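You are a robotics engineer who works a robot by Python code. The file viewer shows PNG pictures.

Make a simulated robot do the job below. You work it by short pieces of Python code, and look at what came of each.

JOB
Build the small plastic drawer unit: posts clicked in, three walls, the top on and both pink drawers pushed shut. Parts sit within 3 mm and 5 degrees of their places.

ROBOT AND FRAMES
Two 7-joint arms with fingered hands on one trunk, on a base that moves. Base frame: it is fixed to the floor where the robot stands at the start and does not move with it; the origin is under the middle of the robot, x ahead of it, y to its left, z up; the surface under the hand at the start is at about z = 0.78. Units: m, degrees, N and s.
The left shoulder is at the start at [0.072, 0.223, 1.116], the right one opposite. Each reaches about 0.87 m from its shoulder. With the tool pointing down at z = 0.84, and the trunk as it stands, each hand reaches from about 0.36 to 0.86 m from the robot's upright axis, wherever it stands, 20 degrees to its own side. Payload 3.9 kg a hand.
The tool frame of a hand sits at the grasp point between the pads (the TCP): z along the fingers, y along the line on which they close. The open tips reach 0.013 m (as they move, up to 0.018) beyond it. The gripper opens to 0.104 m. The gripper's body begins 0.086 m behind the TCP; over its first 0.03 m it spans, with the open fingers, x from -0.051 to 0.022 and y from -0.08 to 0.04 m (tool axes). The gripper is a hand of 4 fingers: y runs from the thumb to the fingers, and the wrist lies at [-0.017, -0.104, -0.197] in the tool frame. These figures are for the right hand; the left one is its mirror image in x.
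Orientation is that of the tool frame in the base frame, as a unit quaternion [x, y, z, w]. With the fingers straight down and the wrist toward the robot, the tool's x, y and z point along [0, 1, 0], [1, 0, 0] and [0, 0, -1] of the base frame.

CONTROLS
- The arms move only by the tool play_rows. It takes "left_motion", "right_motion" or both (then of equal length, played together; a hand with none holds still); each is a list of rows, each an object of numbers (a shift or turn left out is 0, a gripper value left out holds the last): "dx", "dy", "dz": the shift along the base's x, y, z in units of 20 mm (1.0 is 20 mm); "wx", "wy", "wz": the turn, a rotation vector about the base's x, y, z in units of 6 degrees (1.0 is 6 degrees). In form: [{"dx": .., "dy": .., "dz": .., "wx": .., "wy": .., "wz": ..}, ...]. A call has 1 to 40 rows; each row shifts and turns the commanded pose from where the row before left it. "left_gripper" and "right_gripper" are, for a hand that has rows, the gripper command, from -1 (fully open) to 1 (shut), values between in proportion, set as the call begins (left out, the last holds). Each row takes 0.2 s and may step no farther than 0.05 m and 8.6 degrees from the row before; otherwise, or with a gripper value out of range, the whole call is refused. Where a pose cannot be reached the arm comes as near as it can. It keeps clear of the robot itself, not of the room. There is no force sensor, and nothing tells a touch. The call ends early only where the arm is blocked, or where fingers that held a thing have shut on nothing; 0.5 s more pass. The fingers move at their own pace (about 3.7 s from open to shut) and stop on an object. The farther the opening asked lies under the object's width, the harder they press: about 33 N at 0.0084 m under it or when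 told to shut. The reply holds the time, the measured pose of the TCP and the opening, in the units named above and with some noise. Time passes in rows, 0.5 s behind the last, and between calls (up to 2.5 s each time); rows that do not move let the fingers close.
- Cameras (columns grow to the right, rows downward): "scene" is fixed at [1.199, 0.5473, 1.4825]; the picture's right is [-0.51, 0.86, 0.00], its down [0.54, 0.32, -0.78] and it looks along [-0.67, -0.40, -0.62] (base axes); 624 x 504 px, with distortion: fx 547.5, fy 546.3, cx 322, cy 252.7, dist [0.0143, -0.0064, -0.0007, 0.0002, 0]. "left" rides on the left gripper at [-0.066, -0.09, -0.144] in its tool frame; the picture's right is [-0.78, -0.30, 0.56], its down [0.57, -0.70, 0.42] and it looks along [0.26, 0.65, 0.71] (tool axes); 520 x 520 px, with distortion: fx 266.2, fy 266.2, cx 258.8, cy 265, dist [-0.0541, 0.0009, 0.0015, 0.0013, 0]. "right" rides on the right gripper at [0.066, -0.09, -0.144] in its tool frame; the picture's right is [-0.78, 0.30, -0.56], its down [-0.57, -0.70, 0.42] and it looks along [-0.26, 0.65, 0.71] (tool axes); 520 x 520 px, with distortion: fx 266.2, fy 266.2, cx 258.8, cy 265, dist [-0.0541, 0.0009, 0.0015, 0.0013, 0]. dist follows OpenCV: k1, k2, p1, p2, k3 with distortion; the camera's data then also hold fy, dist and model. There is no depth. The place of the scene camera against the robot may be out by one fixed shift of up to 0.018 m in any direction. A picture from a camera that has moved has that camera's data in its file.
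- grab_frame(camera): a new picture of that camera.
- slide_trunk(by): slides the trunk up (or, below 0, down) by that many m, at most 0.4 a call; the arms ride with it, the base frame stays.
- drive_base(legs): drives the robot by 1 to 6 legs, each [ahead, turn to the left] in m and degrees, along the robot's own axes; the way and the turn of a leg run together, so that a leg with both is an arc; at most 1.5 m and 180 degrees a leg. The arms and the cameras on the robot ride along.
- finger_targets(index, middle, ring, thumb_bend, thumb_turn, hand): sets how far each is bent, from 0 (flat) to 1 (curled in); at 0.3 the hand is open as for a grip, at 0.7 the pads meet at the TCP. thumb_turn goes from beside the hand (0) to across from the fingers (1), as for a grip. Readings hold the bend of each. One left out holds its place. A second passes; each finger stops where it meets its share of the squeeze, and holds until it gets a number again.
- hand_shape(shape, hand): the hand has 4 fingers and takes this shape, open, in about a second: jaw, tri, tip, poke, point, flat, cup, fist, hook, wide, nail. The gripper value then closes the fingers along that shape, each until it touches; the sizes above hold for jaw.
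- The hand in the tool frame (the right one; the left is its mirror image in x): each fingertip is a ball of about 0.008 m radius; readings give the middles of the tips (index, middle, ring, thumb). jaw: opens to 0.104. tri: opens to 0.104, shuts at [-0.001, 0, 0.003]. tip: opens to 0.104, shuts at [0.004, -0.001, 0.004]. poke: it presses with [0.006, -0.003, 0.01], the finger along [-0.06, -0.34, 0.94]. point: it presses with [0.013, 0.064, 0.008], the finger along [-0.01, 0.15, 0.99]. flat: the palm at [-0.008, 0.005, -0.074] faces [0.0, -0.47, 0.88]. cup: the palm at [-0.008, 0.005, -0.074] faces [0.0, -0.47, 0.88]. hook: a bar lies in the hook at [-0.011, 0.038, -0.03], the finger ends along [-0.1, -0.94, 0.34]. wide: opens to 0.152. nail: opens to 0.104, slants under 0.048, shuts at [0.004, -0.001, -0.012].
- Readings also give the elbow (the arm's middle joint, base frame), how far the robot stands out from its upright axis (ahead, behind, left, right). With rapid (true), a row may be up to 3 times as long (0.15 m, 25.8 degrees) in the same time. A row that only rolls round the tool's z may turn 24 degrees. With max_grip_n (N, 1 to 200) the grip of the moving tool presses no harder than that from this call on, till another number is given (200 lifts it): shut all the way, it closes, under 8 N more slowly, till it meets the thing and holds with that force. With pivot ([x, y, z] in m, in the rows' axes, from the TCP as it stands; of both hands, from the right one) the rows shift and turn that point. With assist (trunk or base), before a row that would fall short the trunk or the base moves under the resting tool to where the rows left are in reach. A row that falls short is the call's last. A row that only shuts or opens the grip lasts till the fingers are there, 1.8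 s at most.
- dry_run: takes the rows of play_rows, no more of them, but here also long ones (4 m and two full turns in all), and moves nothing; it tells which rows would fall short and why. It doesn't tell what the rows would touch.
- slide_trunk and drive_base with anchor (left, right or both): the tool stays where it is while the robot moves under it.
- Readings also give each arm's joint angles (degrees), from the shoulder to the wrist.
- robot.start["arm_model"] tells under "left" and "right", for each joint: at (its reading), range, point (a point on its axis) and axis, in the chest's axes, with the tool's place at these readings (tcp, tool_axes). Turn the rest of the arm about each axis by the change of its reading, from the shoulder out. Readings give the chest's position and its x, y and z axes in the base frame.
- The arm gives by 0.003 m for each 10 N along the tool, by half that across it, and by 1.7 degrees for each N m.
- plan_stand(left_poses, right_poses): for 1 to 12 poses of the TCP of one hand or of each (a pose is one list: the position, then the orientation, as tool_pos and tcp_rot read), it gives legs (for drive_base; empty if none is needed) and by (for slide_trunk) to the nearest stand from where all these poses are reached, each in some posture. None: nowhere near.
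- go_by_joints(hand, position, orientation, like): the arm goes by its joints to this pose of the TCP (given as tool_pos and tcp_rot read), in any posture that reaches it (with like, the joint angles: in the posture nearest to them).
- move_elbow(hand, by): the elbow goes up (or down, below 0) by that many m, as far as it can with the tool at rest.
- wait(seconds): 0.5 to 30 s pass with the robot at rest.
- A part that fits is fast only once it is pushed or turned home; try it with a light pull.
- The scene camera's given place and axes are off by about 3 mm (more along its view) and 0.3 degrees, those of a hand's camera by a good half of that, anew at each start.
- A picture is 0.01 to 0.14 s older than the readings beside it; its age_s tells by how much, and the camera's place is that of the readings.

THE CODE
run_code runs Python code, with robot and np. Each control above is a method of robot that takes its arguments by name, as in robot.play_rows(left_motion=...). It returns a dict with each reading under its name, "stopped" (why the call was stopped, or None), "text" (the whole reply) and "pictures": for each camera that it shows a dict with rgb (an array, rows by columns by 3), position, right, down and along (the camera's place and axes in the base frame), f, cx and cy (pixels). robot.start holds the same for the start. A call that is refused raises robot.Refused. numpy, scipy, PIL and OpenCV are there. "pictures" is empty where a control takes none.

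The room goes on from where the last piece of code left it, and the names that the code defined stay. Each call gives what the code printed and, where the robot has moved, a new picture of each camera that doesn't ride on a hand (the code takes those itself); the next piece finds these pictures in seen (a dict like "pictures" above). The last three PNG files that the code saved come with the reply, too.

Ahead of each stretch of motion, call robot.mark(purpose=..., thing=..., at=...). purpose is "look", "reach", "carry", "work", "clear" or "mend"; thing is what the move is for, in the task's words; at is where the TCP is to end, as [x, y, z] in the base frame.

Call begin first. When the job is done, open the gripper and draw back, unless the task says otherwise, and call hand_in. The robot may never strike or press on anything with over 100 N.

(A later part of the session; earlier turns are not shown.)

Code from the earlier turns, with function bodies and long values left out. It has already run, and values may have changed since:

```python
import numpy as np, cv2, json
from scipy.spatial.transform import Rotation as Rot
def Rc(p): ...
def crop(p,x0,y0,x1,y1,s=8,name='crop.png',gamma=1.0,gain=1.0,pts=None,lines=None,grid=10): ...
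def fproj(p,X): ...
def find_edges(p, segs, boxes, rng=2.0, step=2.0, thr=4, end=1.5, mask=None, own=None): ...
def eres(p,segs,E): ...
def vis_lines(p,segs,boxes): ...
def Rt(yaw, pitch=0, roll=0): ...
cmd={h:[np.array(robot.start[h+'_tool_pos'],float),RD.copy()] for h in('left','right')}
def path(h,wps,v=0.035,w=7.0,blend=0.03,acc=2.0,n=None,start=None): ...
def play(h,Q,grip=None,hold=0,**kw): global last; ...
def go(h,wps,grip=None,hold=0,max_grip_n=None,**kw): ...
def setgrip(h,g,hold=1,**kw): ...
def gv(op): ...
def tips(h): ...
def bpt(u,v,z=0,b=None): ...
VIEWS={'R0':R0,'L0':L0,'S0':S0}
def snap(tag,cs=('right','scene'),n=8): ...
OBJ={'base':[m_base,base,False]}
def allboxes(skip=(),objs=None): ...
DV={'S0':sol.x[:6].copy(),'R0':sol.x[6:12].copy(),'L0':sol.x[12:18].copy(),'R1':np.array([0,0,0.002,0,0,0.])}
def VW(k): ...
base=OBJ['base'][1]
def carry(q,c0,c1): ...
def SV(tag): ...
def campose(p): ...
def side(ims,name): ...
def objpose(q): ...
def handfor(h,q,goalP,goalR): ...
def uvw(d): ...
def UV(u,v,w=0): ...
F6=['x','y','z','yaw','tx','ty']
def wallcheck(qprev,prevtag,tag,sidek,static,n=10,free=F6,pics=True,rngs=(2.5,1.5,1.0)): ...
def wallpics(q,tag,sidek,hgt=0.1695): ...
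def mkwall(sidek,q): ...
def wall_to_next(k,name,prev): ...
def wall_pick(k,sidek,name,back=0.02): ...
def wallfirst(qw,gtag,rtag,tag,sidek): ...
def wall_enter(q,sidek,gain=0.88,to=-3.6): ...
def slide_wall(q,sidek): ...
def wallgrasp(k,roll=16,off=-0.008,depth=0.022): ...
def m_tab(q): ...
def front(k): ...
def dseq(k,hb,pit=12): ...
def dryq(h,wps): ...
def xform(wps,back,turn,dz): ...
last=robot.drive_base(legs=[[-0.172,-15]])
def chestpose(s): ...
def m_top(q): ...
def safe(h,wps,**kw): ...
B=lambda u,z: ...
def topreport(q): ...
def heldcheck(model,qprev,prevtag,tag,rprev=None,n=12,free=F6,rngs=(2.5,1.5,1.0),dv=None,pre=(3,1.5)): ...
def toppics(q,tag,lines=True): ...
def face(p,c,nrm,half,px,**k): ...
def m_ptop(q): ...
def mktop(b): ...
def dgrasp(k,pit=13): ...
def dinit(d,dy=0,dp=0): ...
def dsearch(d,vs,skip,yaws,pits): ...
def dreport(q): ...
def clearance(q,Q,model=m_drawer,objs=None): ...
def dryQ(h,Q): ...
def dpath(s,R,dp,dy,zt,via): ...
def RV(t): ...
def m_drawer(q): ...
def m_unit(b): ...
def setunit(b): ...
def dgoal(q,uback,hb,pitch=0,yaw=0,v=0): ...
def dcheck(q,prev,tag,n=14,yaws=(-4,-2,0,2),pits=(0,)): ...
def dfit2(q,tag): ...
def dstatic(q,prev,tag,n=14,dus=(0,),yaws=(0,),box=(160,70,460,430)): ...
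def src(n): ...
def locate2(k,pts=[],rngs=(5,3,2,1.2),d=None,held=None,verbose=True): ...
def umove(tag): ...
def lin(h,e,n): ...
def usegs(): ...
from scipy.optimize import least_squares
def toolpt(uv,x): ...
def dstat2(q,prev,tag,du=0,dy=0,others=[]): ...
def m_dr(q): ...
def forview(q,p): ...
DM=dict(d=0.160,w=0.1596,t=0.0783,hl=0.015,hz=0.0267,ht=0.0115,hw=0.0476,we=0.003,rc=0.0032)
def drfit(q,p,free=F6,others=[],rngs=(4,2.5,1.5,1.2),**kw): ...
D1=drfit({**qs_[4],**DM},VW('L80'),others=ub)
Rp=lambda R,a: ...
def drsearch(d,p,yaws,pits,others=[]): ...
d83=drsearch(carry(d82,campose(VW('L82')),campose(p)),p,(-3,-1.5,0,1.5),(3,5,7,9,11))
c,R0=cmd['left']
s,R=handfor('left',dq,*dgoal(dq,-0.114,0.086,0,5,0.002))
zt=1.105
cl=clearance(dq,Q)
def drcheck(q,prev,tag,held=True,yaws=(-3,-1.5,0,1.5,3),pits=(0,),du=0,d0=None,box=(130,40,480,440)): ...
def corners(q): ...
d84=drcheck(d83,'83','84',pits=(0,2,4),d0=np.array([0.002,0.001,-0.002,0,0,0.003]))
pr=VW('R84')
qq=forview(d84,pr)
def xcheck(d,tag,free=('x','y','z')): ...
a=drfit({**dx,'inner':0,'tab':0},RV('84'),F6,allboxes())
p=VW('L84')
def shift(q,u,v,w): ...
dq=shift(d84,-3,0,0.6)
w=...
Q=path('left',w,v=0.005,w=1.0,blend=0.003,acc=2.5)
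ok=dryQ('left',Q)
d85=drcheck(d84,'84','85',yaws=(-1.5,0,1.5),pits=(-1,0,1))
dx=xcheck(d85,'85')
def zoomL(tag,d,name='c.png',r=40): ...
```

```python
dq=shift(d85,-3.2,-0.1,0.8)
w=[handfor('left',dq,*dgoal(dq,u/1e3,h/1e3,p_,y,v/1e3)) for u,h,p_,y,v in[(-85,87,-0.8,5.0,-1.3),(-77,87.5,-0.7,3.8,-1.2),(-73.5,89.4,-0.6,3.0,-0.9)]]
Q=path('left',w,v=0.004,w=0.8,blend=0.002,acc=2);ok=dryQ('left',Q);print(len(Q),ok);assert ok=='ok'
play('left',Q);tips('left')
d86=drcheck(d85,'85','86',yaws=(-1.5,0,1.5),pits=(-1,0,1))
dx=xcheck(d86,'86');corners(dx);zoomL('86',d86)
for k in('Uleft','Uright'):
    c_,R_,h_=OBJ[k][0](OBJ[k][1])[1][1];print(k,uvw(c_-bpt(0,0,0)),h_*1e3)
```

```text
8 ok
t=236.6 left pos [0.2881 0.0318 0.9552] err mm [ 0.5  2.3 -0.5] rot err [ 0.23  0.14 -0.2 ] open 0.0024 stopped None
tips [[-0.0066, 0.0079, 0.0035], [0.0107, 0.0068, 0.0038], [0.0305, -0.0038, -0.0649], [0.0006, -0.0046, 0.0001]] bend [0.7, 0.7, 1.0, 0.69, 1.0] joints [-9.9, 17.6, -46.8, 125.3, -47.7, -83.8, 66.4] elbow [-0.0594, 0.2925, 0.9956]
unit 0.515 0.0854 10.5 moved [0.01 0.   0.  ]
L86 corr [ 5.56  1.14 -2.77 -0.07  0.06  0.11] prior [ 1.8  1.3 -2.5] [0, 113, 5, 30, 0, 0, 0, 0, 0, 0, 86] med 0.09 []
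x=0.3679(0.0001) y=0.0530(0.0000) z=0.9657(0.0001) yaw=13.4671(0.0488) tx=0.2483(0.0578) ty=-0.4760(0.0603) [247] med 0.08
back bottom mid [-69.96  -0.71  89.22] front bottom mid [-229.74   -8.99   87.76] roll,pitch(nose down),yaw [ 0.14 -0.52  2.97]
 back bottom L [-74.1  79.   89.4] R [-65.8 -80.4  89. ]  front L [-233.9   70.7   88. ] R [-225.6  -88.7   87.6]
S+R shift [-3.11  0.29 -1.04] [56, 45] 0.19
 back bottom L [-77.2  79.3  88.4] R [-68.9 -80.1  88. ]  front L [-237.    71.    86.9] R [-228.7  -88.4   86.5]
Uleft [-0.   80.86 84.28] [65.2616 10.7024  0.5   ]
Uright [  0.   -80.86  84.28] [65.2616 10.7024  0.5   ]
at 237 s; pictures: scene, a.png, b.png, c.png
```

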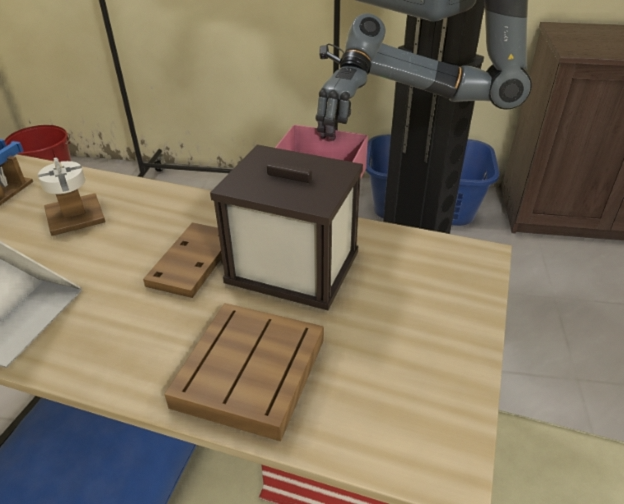

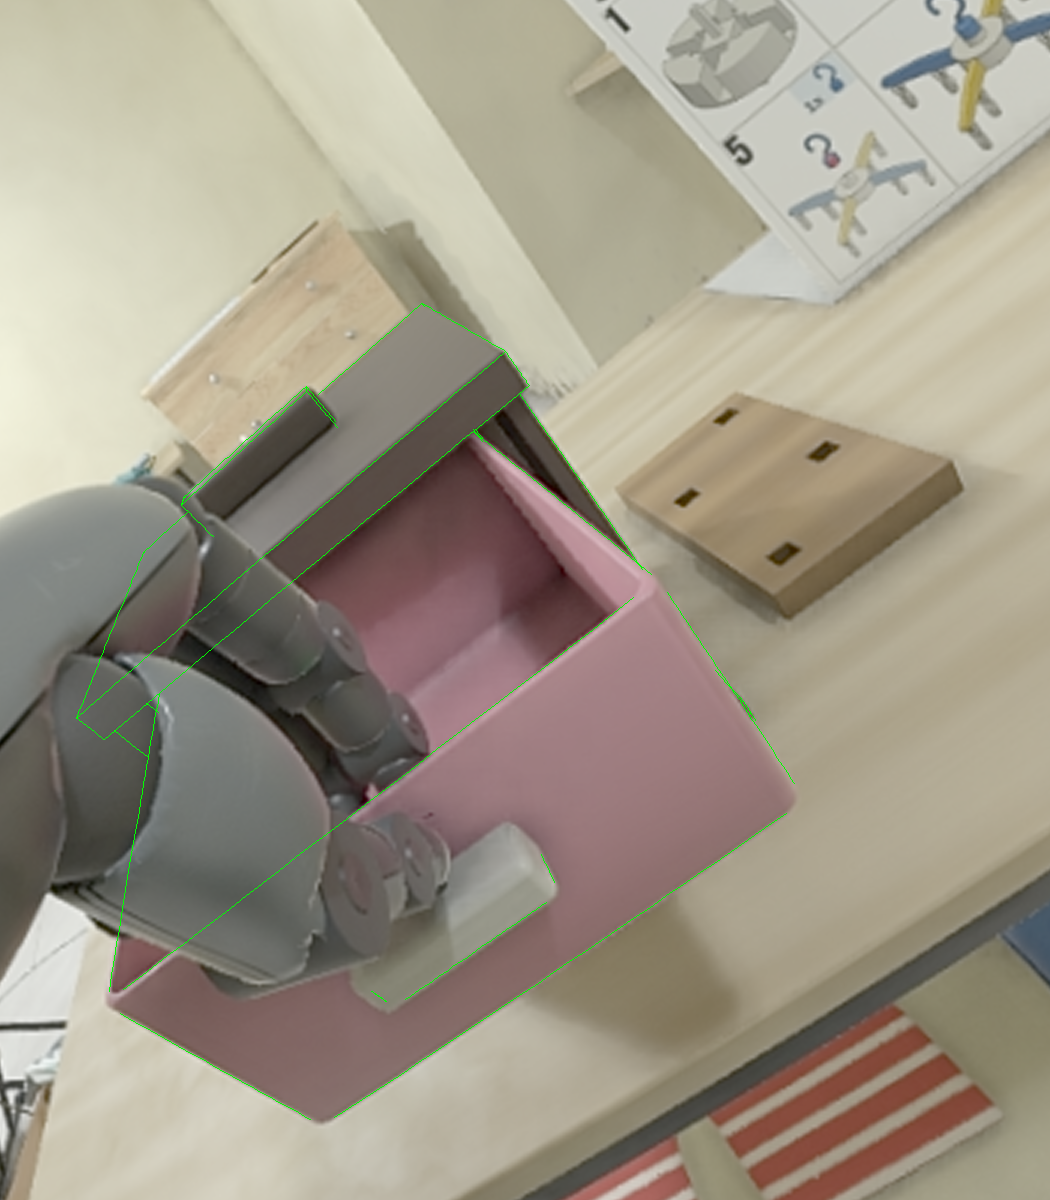

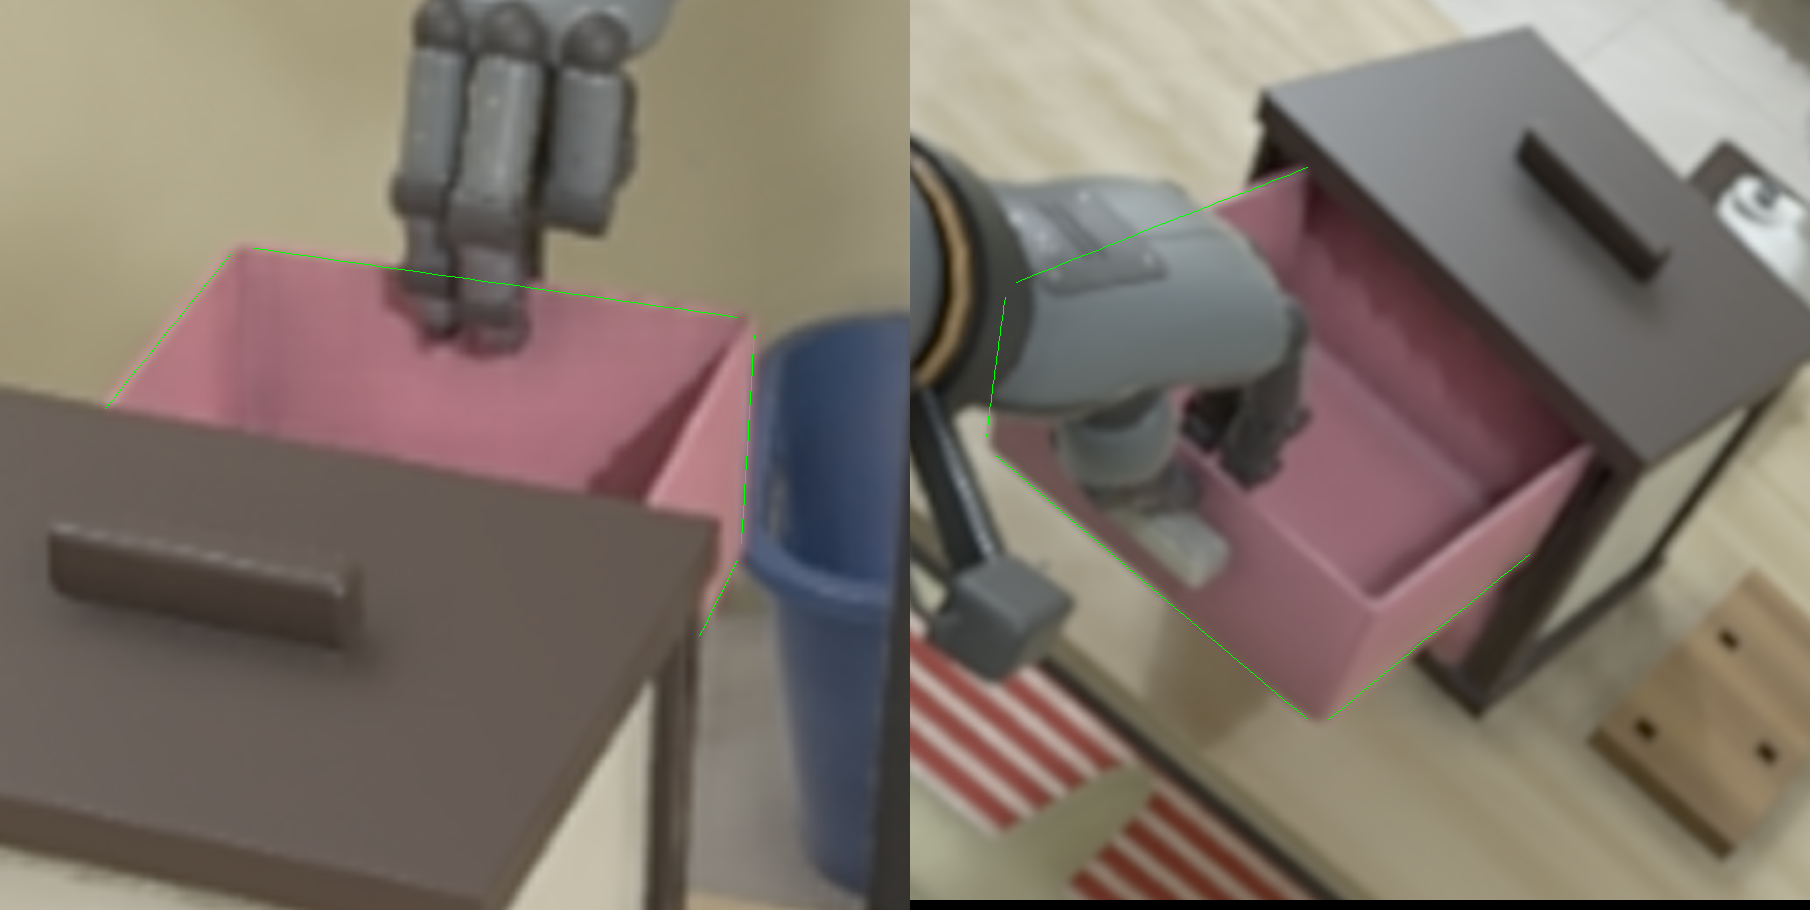

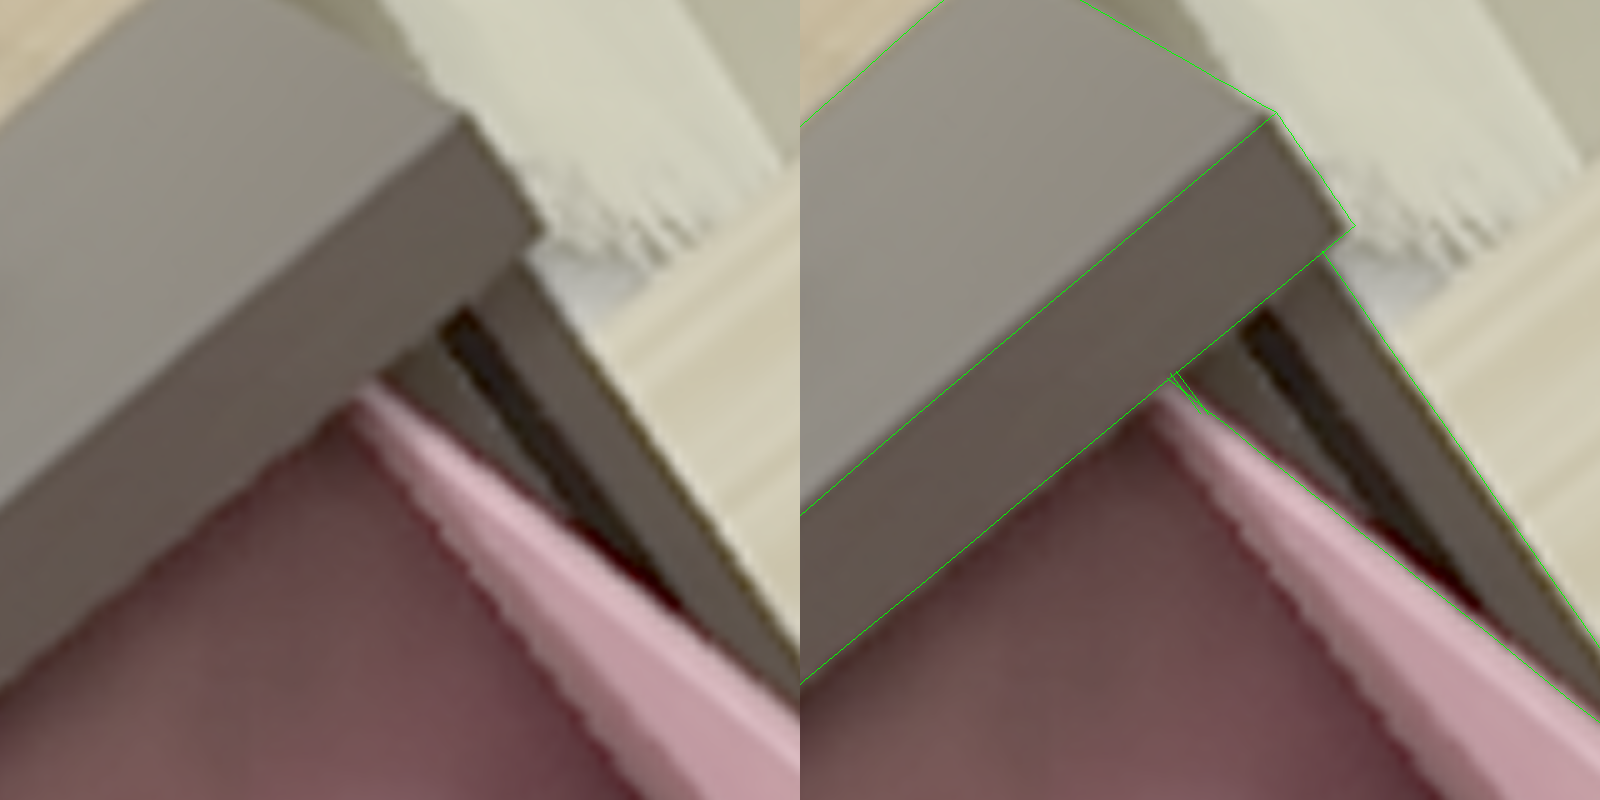

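```python
dq=shift(d86,-3.2,0,0.2)
w=[handfor('left',dq,*dgoal(dq,u/1e3,h/1e3,p_,y,v/1e3)) for u,h,p_,y,v in[(-65,89.9,-0.4,1.8,-0.3),(-45,89.8,-0.2,0.5,0),(-20,89.5,-0.1,0,0),(27,89,-0.1,0,0)]]
Q=path('left',w,v=0.009,w=0.8,blend=0.003,acc=4);ok=dryQ('left',Q);print(len(Q),ok);assert ok=='ok'
play('left',Q);tips('left')
d87=drcheck(d86,'86','87',yaws=(-1.5,0,1.5),pits=(-1,0,1))
dx=xcheck(d87,'87');corners(dx);zoomL('87',d87);print(uvw(cmd['left'][0]-bpt(0,0,0)))
```

```text
17 ok
t=240.2 left pos [0.3843 0.0576 0.957 ] err mm [-0.2  0.8  0.5] rot err [ 0.03  0.02 -0.11] open 0.0024 stopped None
tips [[-0.0066, 0.0079, 0.0035], [0.0107, 0.0068, 0.0038], [0.0305, -0.0038, -0.0649], [0.0006, -0.0046, 0.0001]] bend [0.7, 0.7, 1.0, 0.69, 1.0] joints [-0.9, 20.3, -33.8, 118.7, -31.6, -76.1, 60.1] elbow [-0.003, 0.2961, 0.998]
unit 0.5151 0.0854 10.49 moved [0.05 0.02 0.  ]
L87 corr [ 2.55  0.33 -4.18 -0.08  0.    0.29] prior [ 1.8  1.2 -2.5] [0, 135, 13, 68, 16, 0, 0, 0, 0, 0, 101] med 0.1 []
x=0.4647(0.0001) y=0.0748(0.0001) z=0.9651(0.0002) yaw=10.2630(0.1046) tx=-0.2396(0.0669) ty=0.3210(0.0779) [225] med 0.07
back bottom mid [28.02 -1.87 87.35] front bottom mid [-131.98   -1.22   88.35] roll,pitch(nose down),yaw [-0.18  0.36 -0.23]
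 back bottom L [28.3 77.9 87.1] R [ 27.7 -81.7  87.6]  front L [-131.7   78.6   88.1] R [-132.3  -81.    88.6]
S+R shift [-2.49 -1.16 -0.92] [24, 21] 0.15
 back bottom L [25.8 76.8 86.2] R [ 25.2 -82.8  86.7]  front L [-134.2   77.4   87.2] R [-134.8  -82.2   87.7]
[-133.61   -4.33  157.57]
at 240 s; pictures: scene, a.png, b.png, c.png
```

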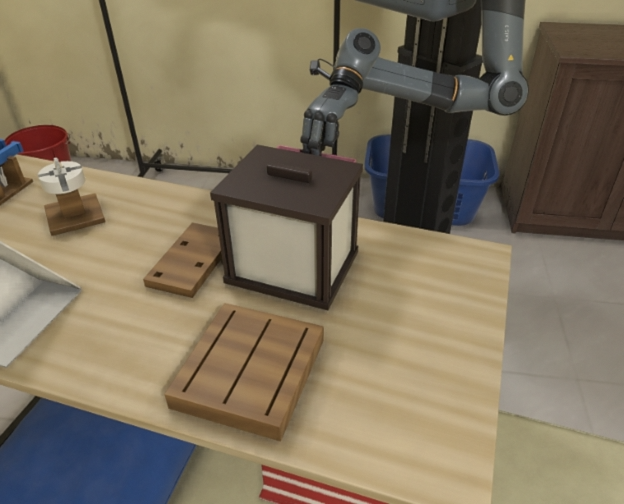

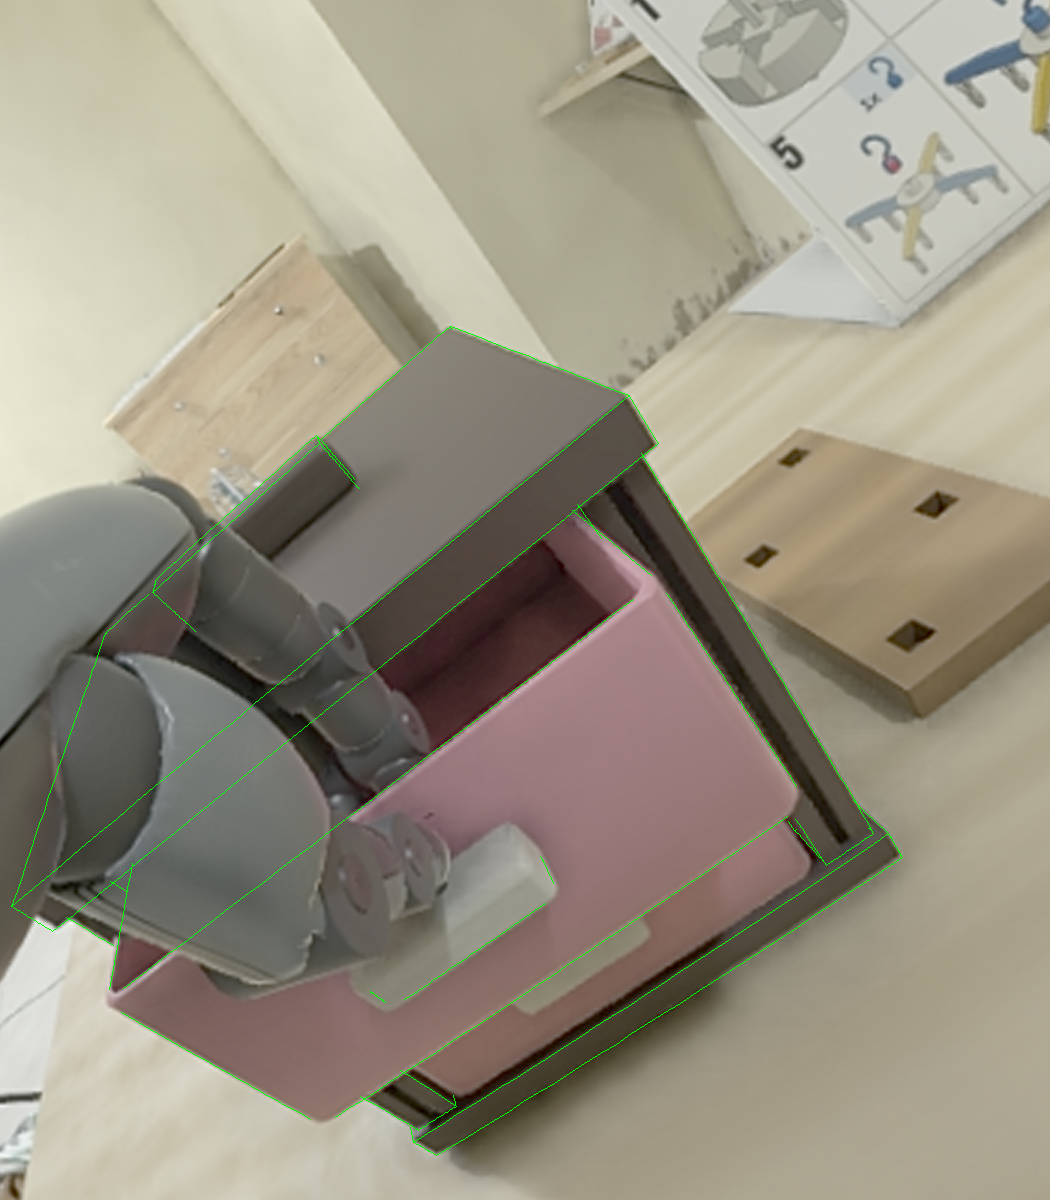

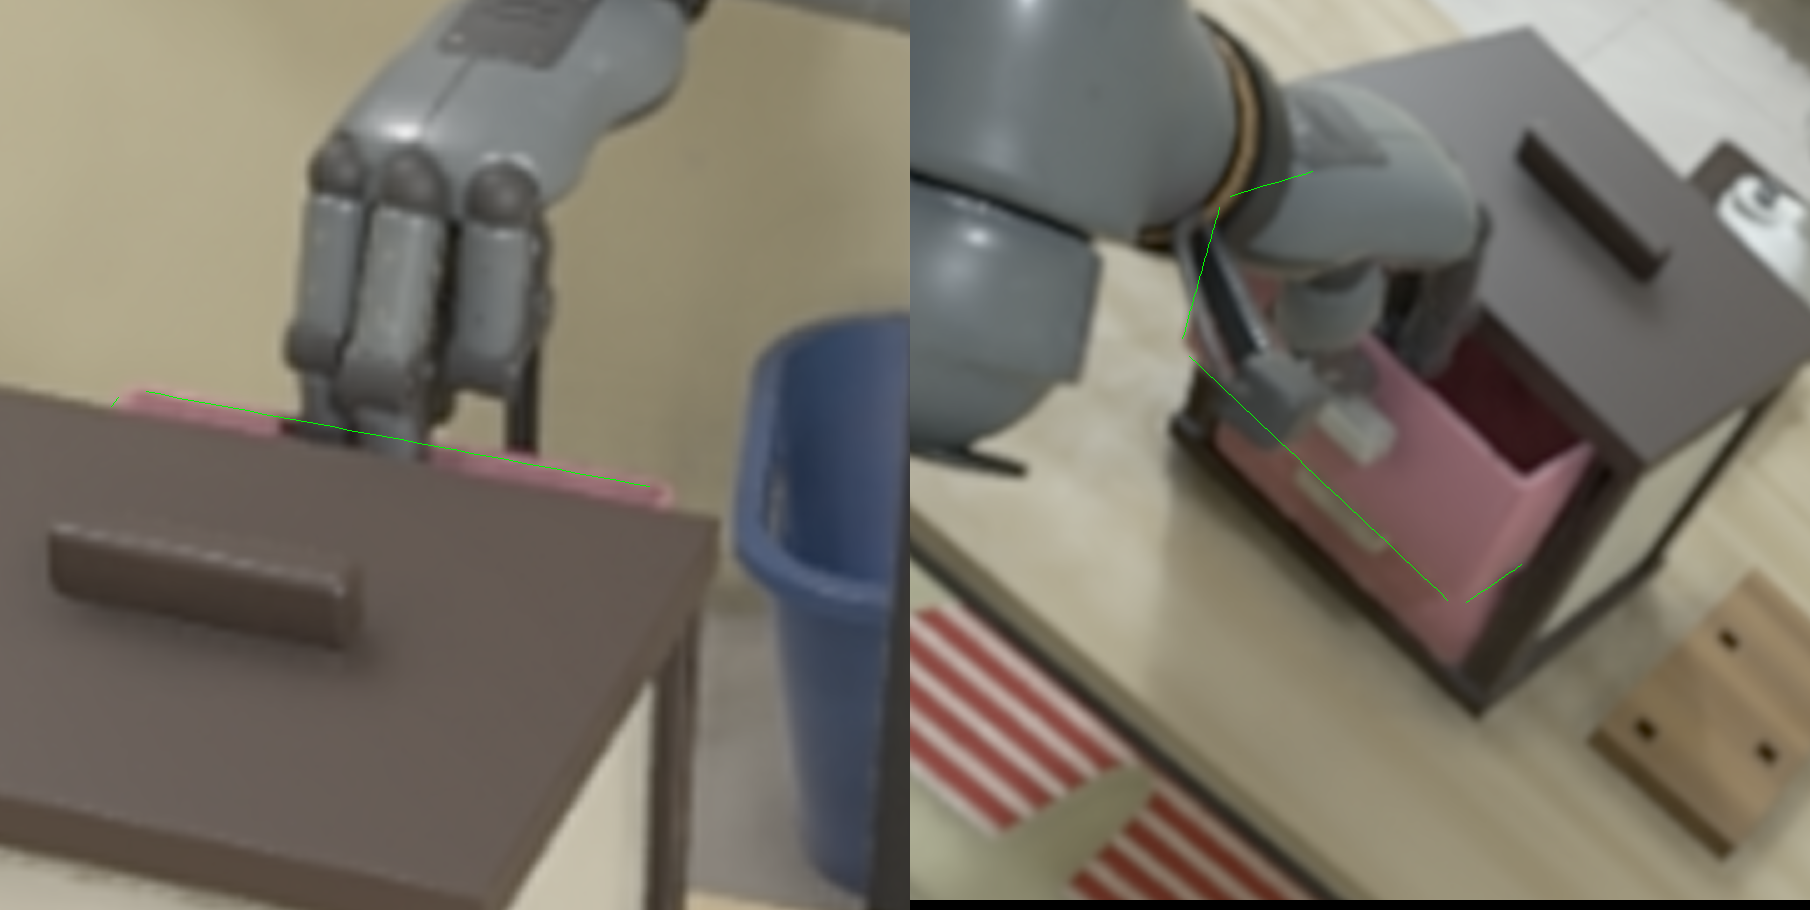

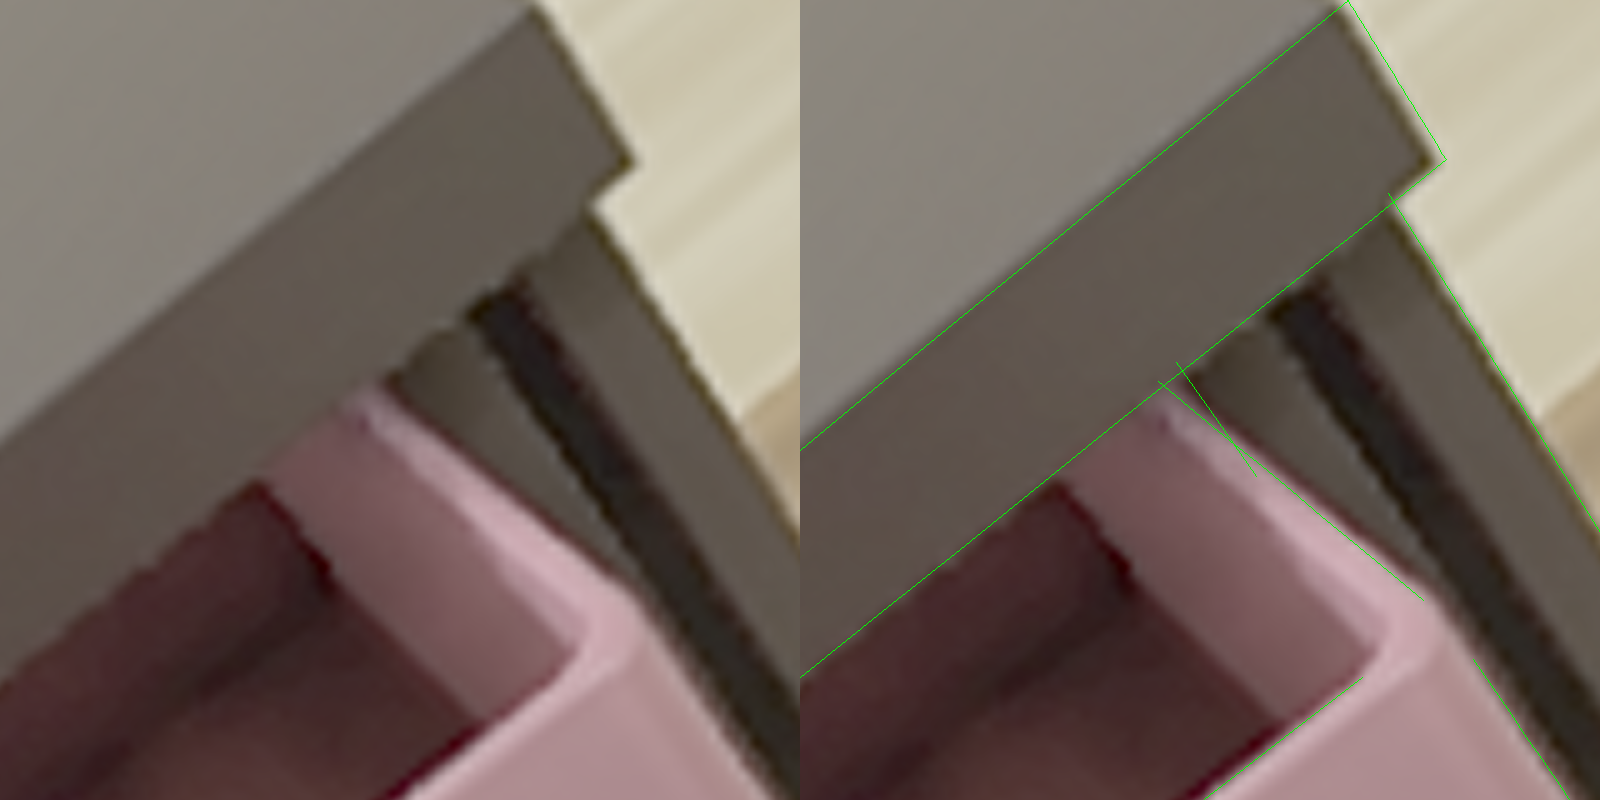

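```python
dc=carry(d85,campose(VW('L85')),campose(VW('L87')));dreport(dc)
dq={**dc,**{k:(dc[k]+d87[k])/2 for k in F6}};dq=shift(dq,-1,-0.3,0.3);dreport(dq)
w=[handfor('left',dq,*dgoal(dq,u/1e3,h/1e3,p_,y,v/1e3)) for u,h,p_,y,v in[(34,88.8,-0.1,0,0),(35,86.3,0,0,0)]]
Q=path('left',w,v=0.004,w=0.8,blend=0.001,acc=2);ok=dryQ('left',Q);print(len(Q),ok);assert ok=='ok'
play('left',Q)
d88=drcheck(d87,'87','88',yaws=(0,),pits=(0,))
dreport(carry(d85,campose(VW('L85')),campose(VW('L88'))))
zoomL('88',d88);print(uvw(cmd['left'][0]-bpt(0,0,0)))
crop(VW('R88'),100,100,240,240,7,'b.png',gamma=0.6,grid=0)
```

```text
back bottom mid [28.43 -0.82 88.48] front bottom mid [-131.57   -1.29   88.41] roll,pitch(nose down),yaw [-0.   -0.03  0.17]
back bottom mid [27.22 -1.64 88.21] front bottom mid [-132.78   -1.56   88.68] roll,pitch(nose down),yaw [-0.09  0.17 -0.03]
6 ok
t=241.5 left pos [0.393  0.0606 0.9558] err mm [1.3 1.  1.7] rot err [-0.09  0.17 -0.14] open 0.0024 stopped None
unit 0.5151 0.0854 10.48 moved [0.03 0.01 0.  ]
L88 corr [ 3.57  2.03 -3.96 -0.08  0.04  0.37] prior [ 1.8  1.2 -2.5] [0, 135, 13, 69, 21, 0, 0, 0, 0, 0, 104] med 0.11 []
x=0.4722(0.0001) y=0.0786(0.0001) z=0.9640(0.0001) yaw=10.3400(0.0918) tx=-0.1261(0.0654) ty=0.2645(0.0675) [225] med 0.07
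back bottom mid [36.14  0.79 86.37] front bottom mid [-123.86    1.18   87.16] roll,pitch(nose down),yaw [-0.08  0.28 -0.14]
 back bottom L [36.3 80.6 86.3] R [ 35.9 -79.   86.5]  front L [-123.7   81.    87. ] R [-124.   -78.6   87.3]
back bottom mid [36.35  1.57 87.5 ] front bottom mid [-123.65    1.07   87.37] roll,pitch(nose down),yaw [-0.   -0.04  0.18]
[-126.07   -2.92  155.19]
at 242 s; pictures: scene, a.png, c.png, b.png
```

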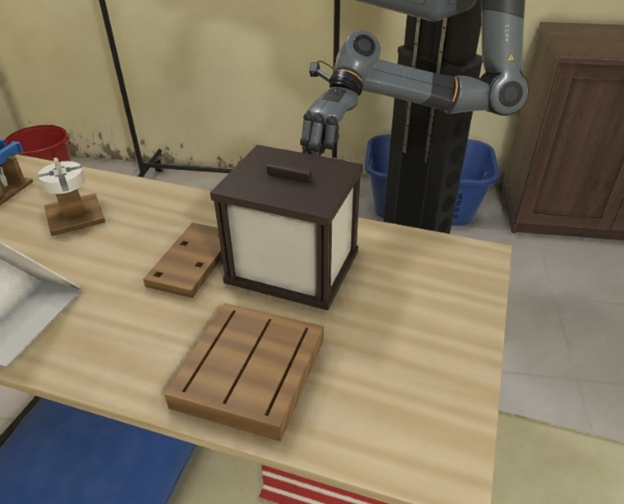

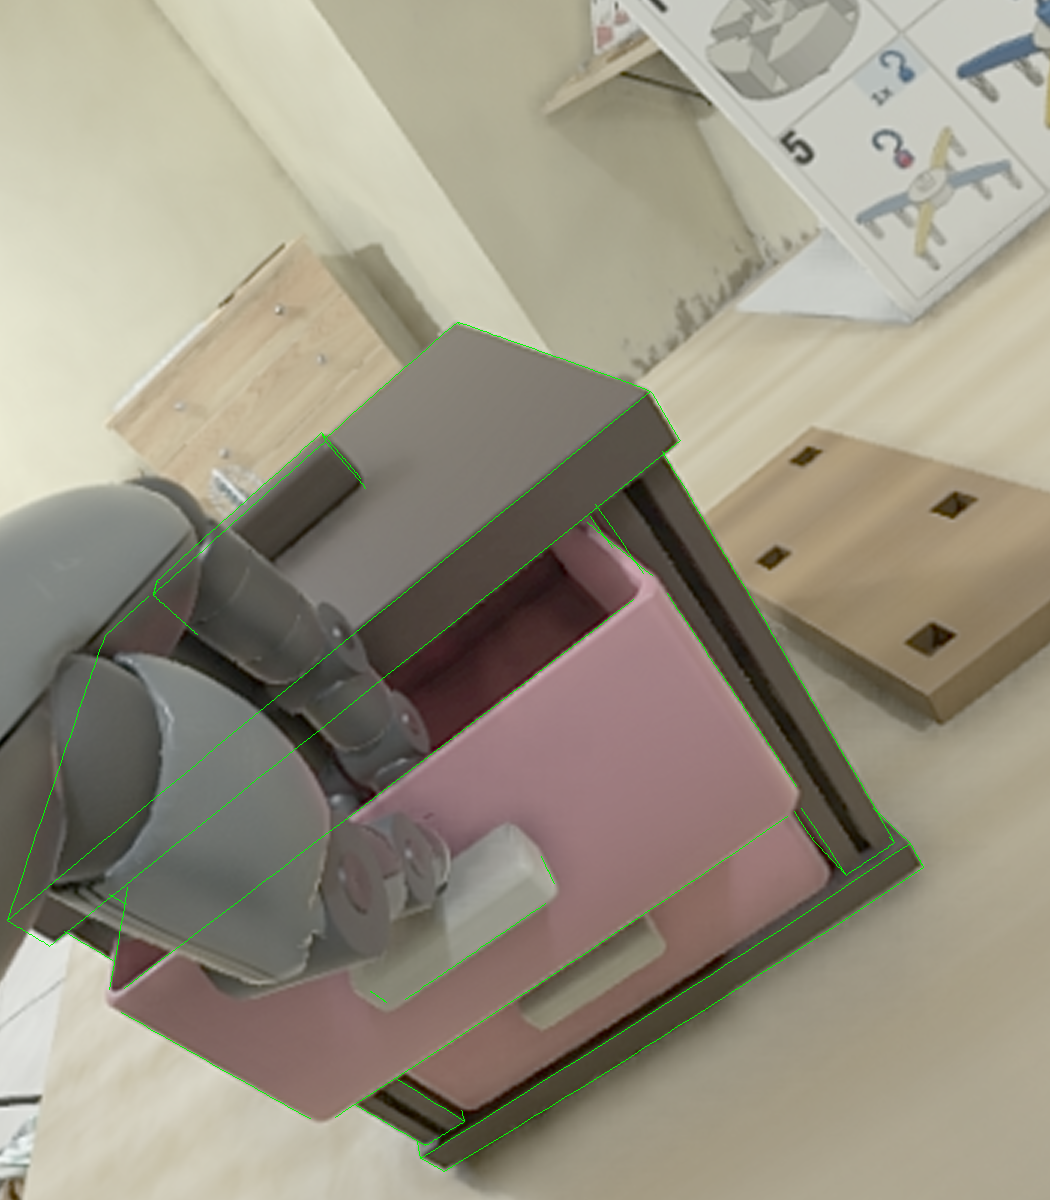

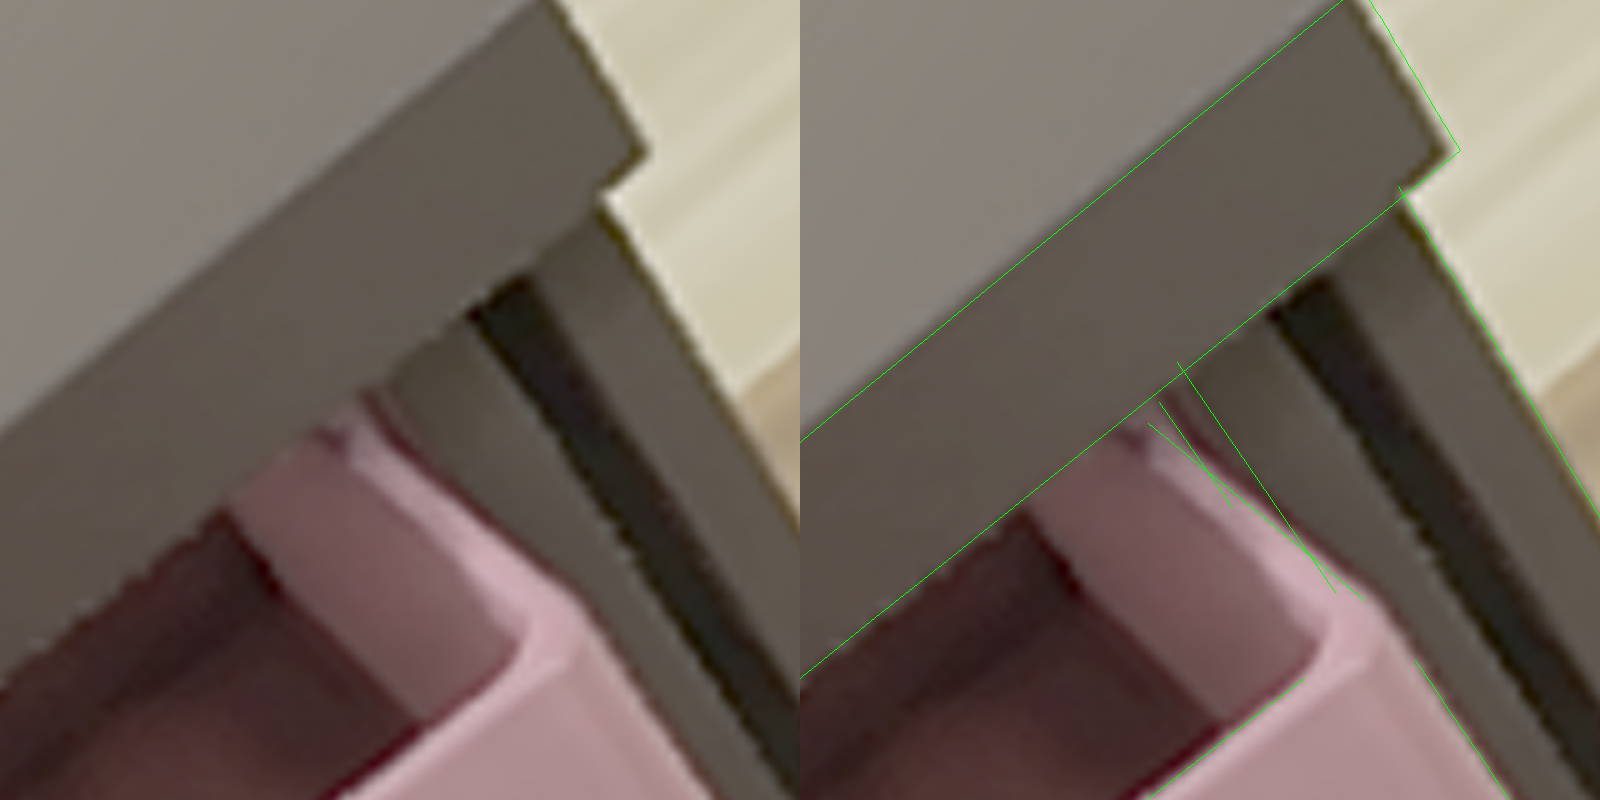

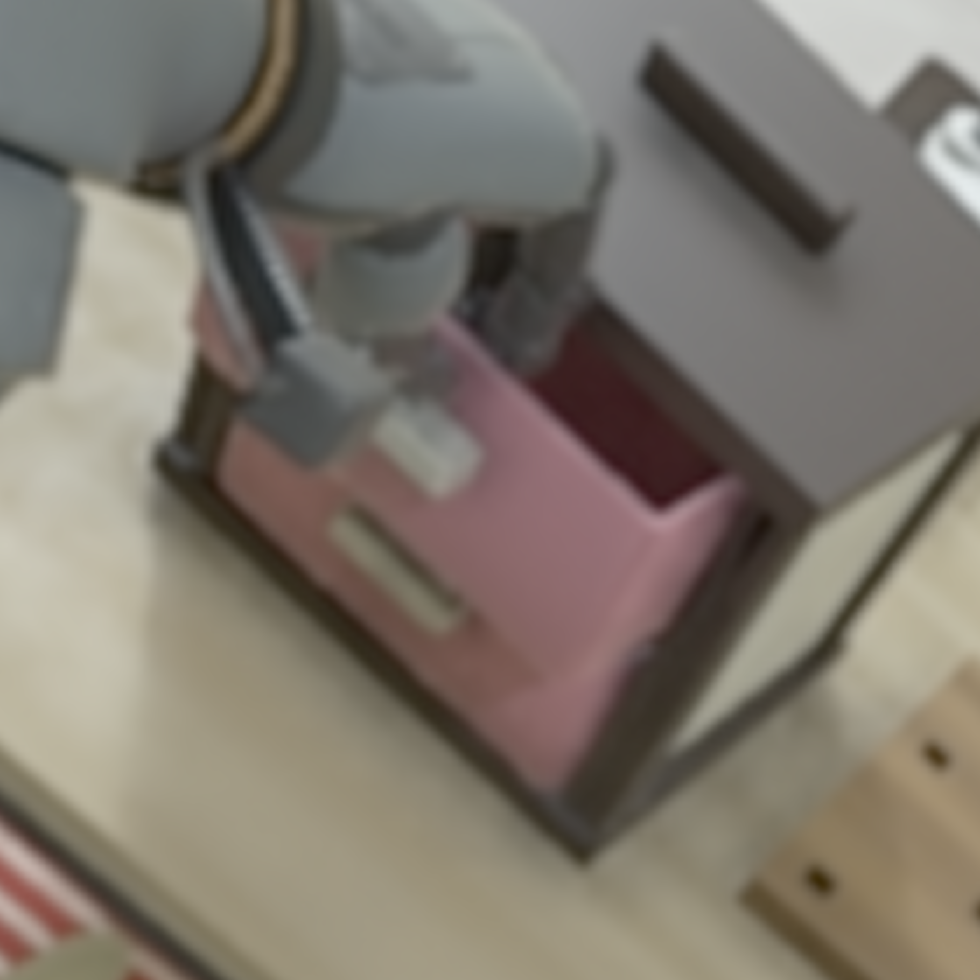

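```python
c=cmd['left'][0].copy();Rpush=Rt(base['yaw']-9,47)
TM=np.array([0.011,0.016,0.0045])
def tipat(u,v,h): return bpt(u/1e3,v/1e3,h/1e3)-Rpush@TM
pre=tipat(-140,2,155)
w=[(c+UV(-1.5,0,26),None),(c+UV(-32,-5,27),Rt(base['yaw']-8,33)),(pre+UV(0,0,18),Rpush),(pre,None)]
Q=path('left',w,v=0.014,w=6,blend=0.006,acc=3);ok=dryQ('left',list(Q)+[(tipat(-92,2,155),Rpush)]);print(len(Q),ok)
print([tuple(np.round(uvw(q[0]+q[1]@TM-bpt(0,0,0))).astype(int).tolist()) for q in Q])
print([tuple(np.round(uvw(q[0]+q[1]@[0,-0.017,0.003]-bpt(0,0,0))).astype(int).tolist()) for q in Q])
```

```text
12 ok
[(-109, 7, 156), (-109, 7, 159), (-109, 7, 165), (-110, 7, 177), (-118, 5, 184), (-131, 3, 186), (-140, 1, 186), (-140, 1, 180), (-140, 2, 174), (-140, 2, 164), (-140, 2, 157), (-140, 2, 155)]
[(-141, -2, 147), (-141, -2, 149), (-142, -2, 156), (-142, -2, 167), (-150, -3, 172), (-161, -5, 171), (-170, -6, 168), (-168, -6, 160), (-166, -5, 151), (-165, -5, 141), (-165, -5, 134), (-165, -5, 132)]
at 242 s; pictures: scene
```

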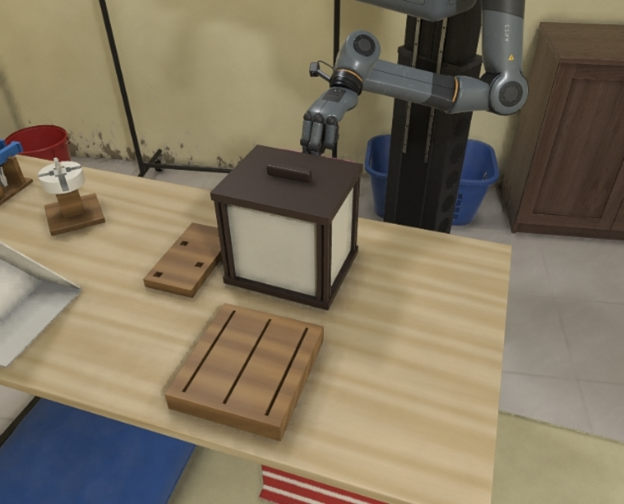

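```python
pre=tipat(-142,2,155)
w=[(c+UV(-1.5,0,26),None),(c+UV(-33,-5,27),Rt(base['yaw']-8,33)),(pre+UV(0,0,18),Rpush),(pre,None)]
robot.mark(purpose='clear',thing='upper pink drawer',at=[float(x) for x in c])
setgrip('left',gv(0.016));tips('left')
assert last['left_opening']>0.012 and last['stopped'] is None
robot.mark(purpose='reach',thing='upper pink drawer',at=[float(x) for x in pre])
go('left',w,v=0.014,w=6,blend=0.006,acc=3);tips('left')
d89=drcheck(d88,'88','89',held=False,yaws=(-1.5,0,1.5),d0=DV['L80'],box=(110,90,510,510))
a=drfit({**d89,'z':base['z']+0.0863+DM['t'],'tx':0,'ty':0},VW('L89'),['x','y','yaw'],allboxes());dreport(a)
crop(VW('R89'),100,100,240,240,7,'b.png',gamma=0.6,grid=0)
```

```text
t=243.2 left pos [0.3926 0.0601 0.9565] err mm [0.9 0.5 2.4] rot err [ 0.    0.08 -0.2 ] open 0.0156 stopped None
tips [[-0.0083, 0.0157, 0.0039], [0.0106, 0.0155, 0.0041], [0.0297, -0.0074, -0.0535], [-0.0002, -0.016, 0.0024]] bend [0.64, 0.64, 0.95, 0.64, 1.0] joints [-0.5, 20.6, -33.0, 117.8, -31.1, -75.2, 60.0] elbow [-0.0016, 0.2968, 0.9981]
t=245.8 left pos [0.3599 0.0522 0.9464] err mm [-1.3  2.   1.1] rot err [-0.15  0.1  -0.13] open 0.0162 stopped None
tips [[-0.0083, 0.0157, 0.0039], [0.011, 0.0156, 0.0039], [0.0297, -0.0074, -0.0535], [-0.0002, -0.017, 0.0028]] bend [0.64, 0.64, 0.95, 0.64, 1.0] joints [-10.4, 29.3, -41.3, 110.1, -72.7, -58.7, 95.1] elbow [-0.0447, 0.3473, 1.0145]
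unit 0.5153 0.0855 10.53 moved [0.21 0.03 0.  ]
L89 corr [ 5.33  0.39 -2.5  -0.17 -0.12  0.29] prior [ 2.8  1.1 -1.3] [0, 110, 17, 109, 35, 0, 0, 5, 0, 0, 82] med 0.16 []
x=0.4714(0.0001) y=0.0777(0.0001) z=0.9632(0.0001) yaw=10.0538(0.1193) tx=-0.0839(0.0451) ty=-0.4163(0.0552) [189] med 0.05
back bottom mid [35.96 -0.56 86.48] front bottom mid [-124.03    0.77   85.37] roll,pitch(nose down),yaw [-0.16 -0.39 -0.48]
 back bottom L [36.6 79.2 86.3] R [ 35.3 -80.4  86.7]  front L [-123.4   80.6   85.2] R [-124.7  -79.    85.6]
x=0.4698(0.0001) y=0.0779(0.0001) yaw=10.3763(0.1021) [187] med 0.08
back bottom mid [33.91  0.67 86.3 ] front bottom mid [-126.09    1.1    86.3 ] roll,pitch(nose down),yaw [ 0.    0.   -0.16]
at 246 s; pictures: scene, a.png, b.png
```

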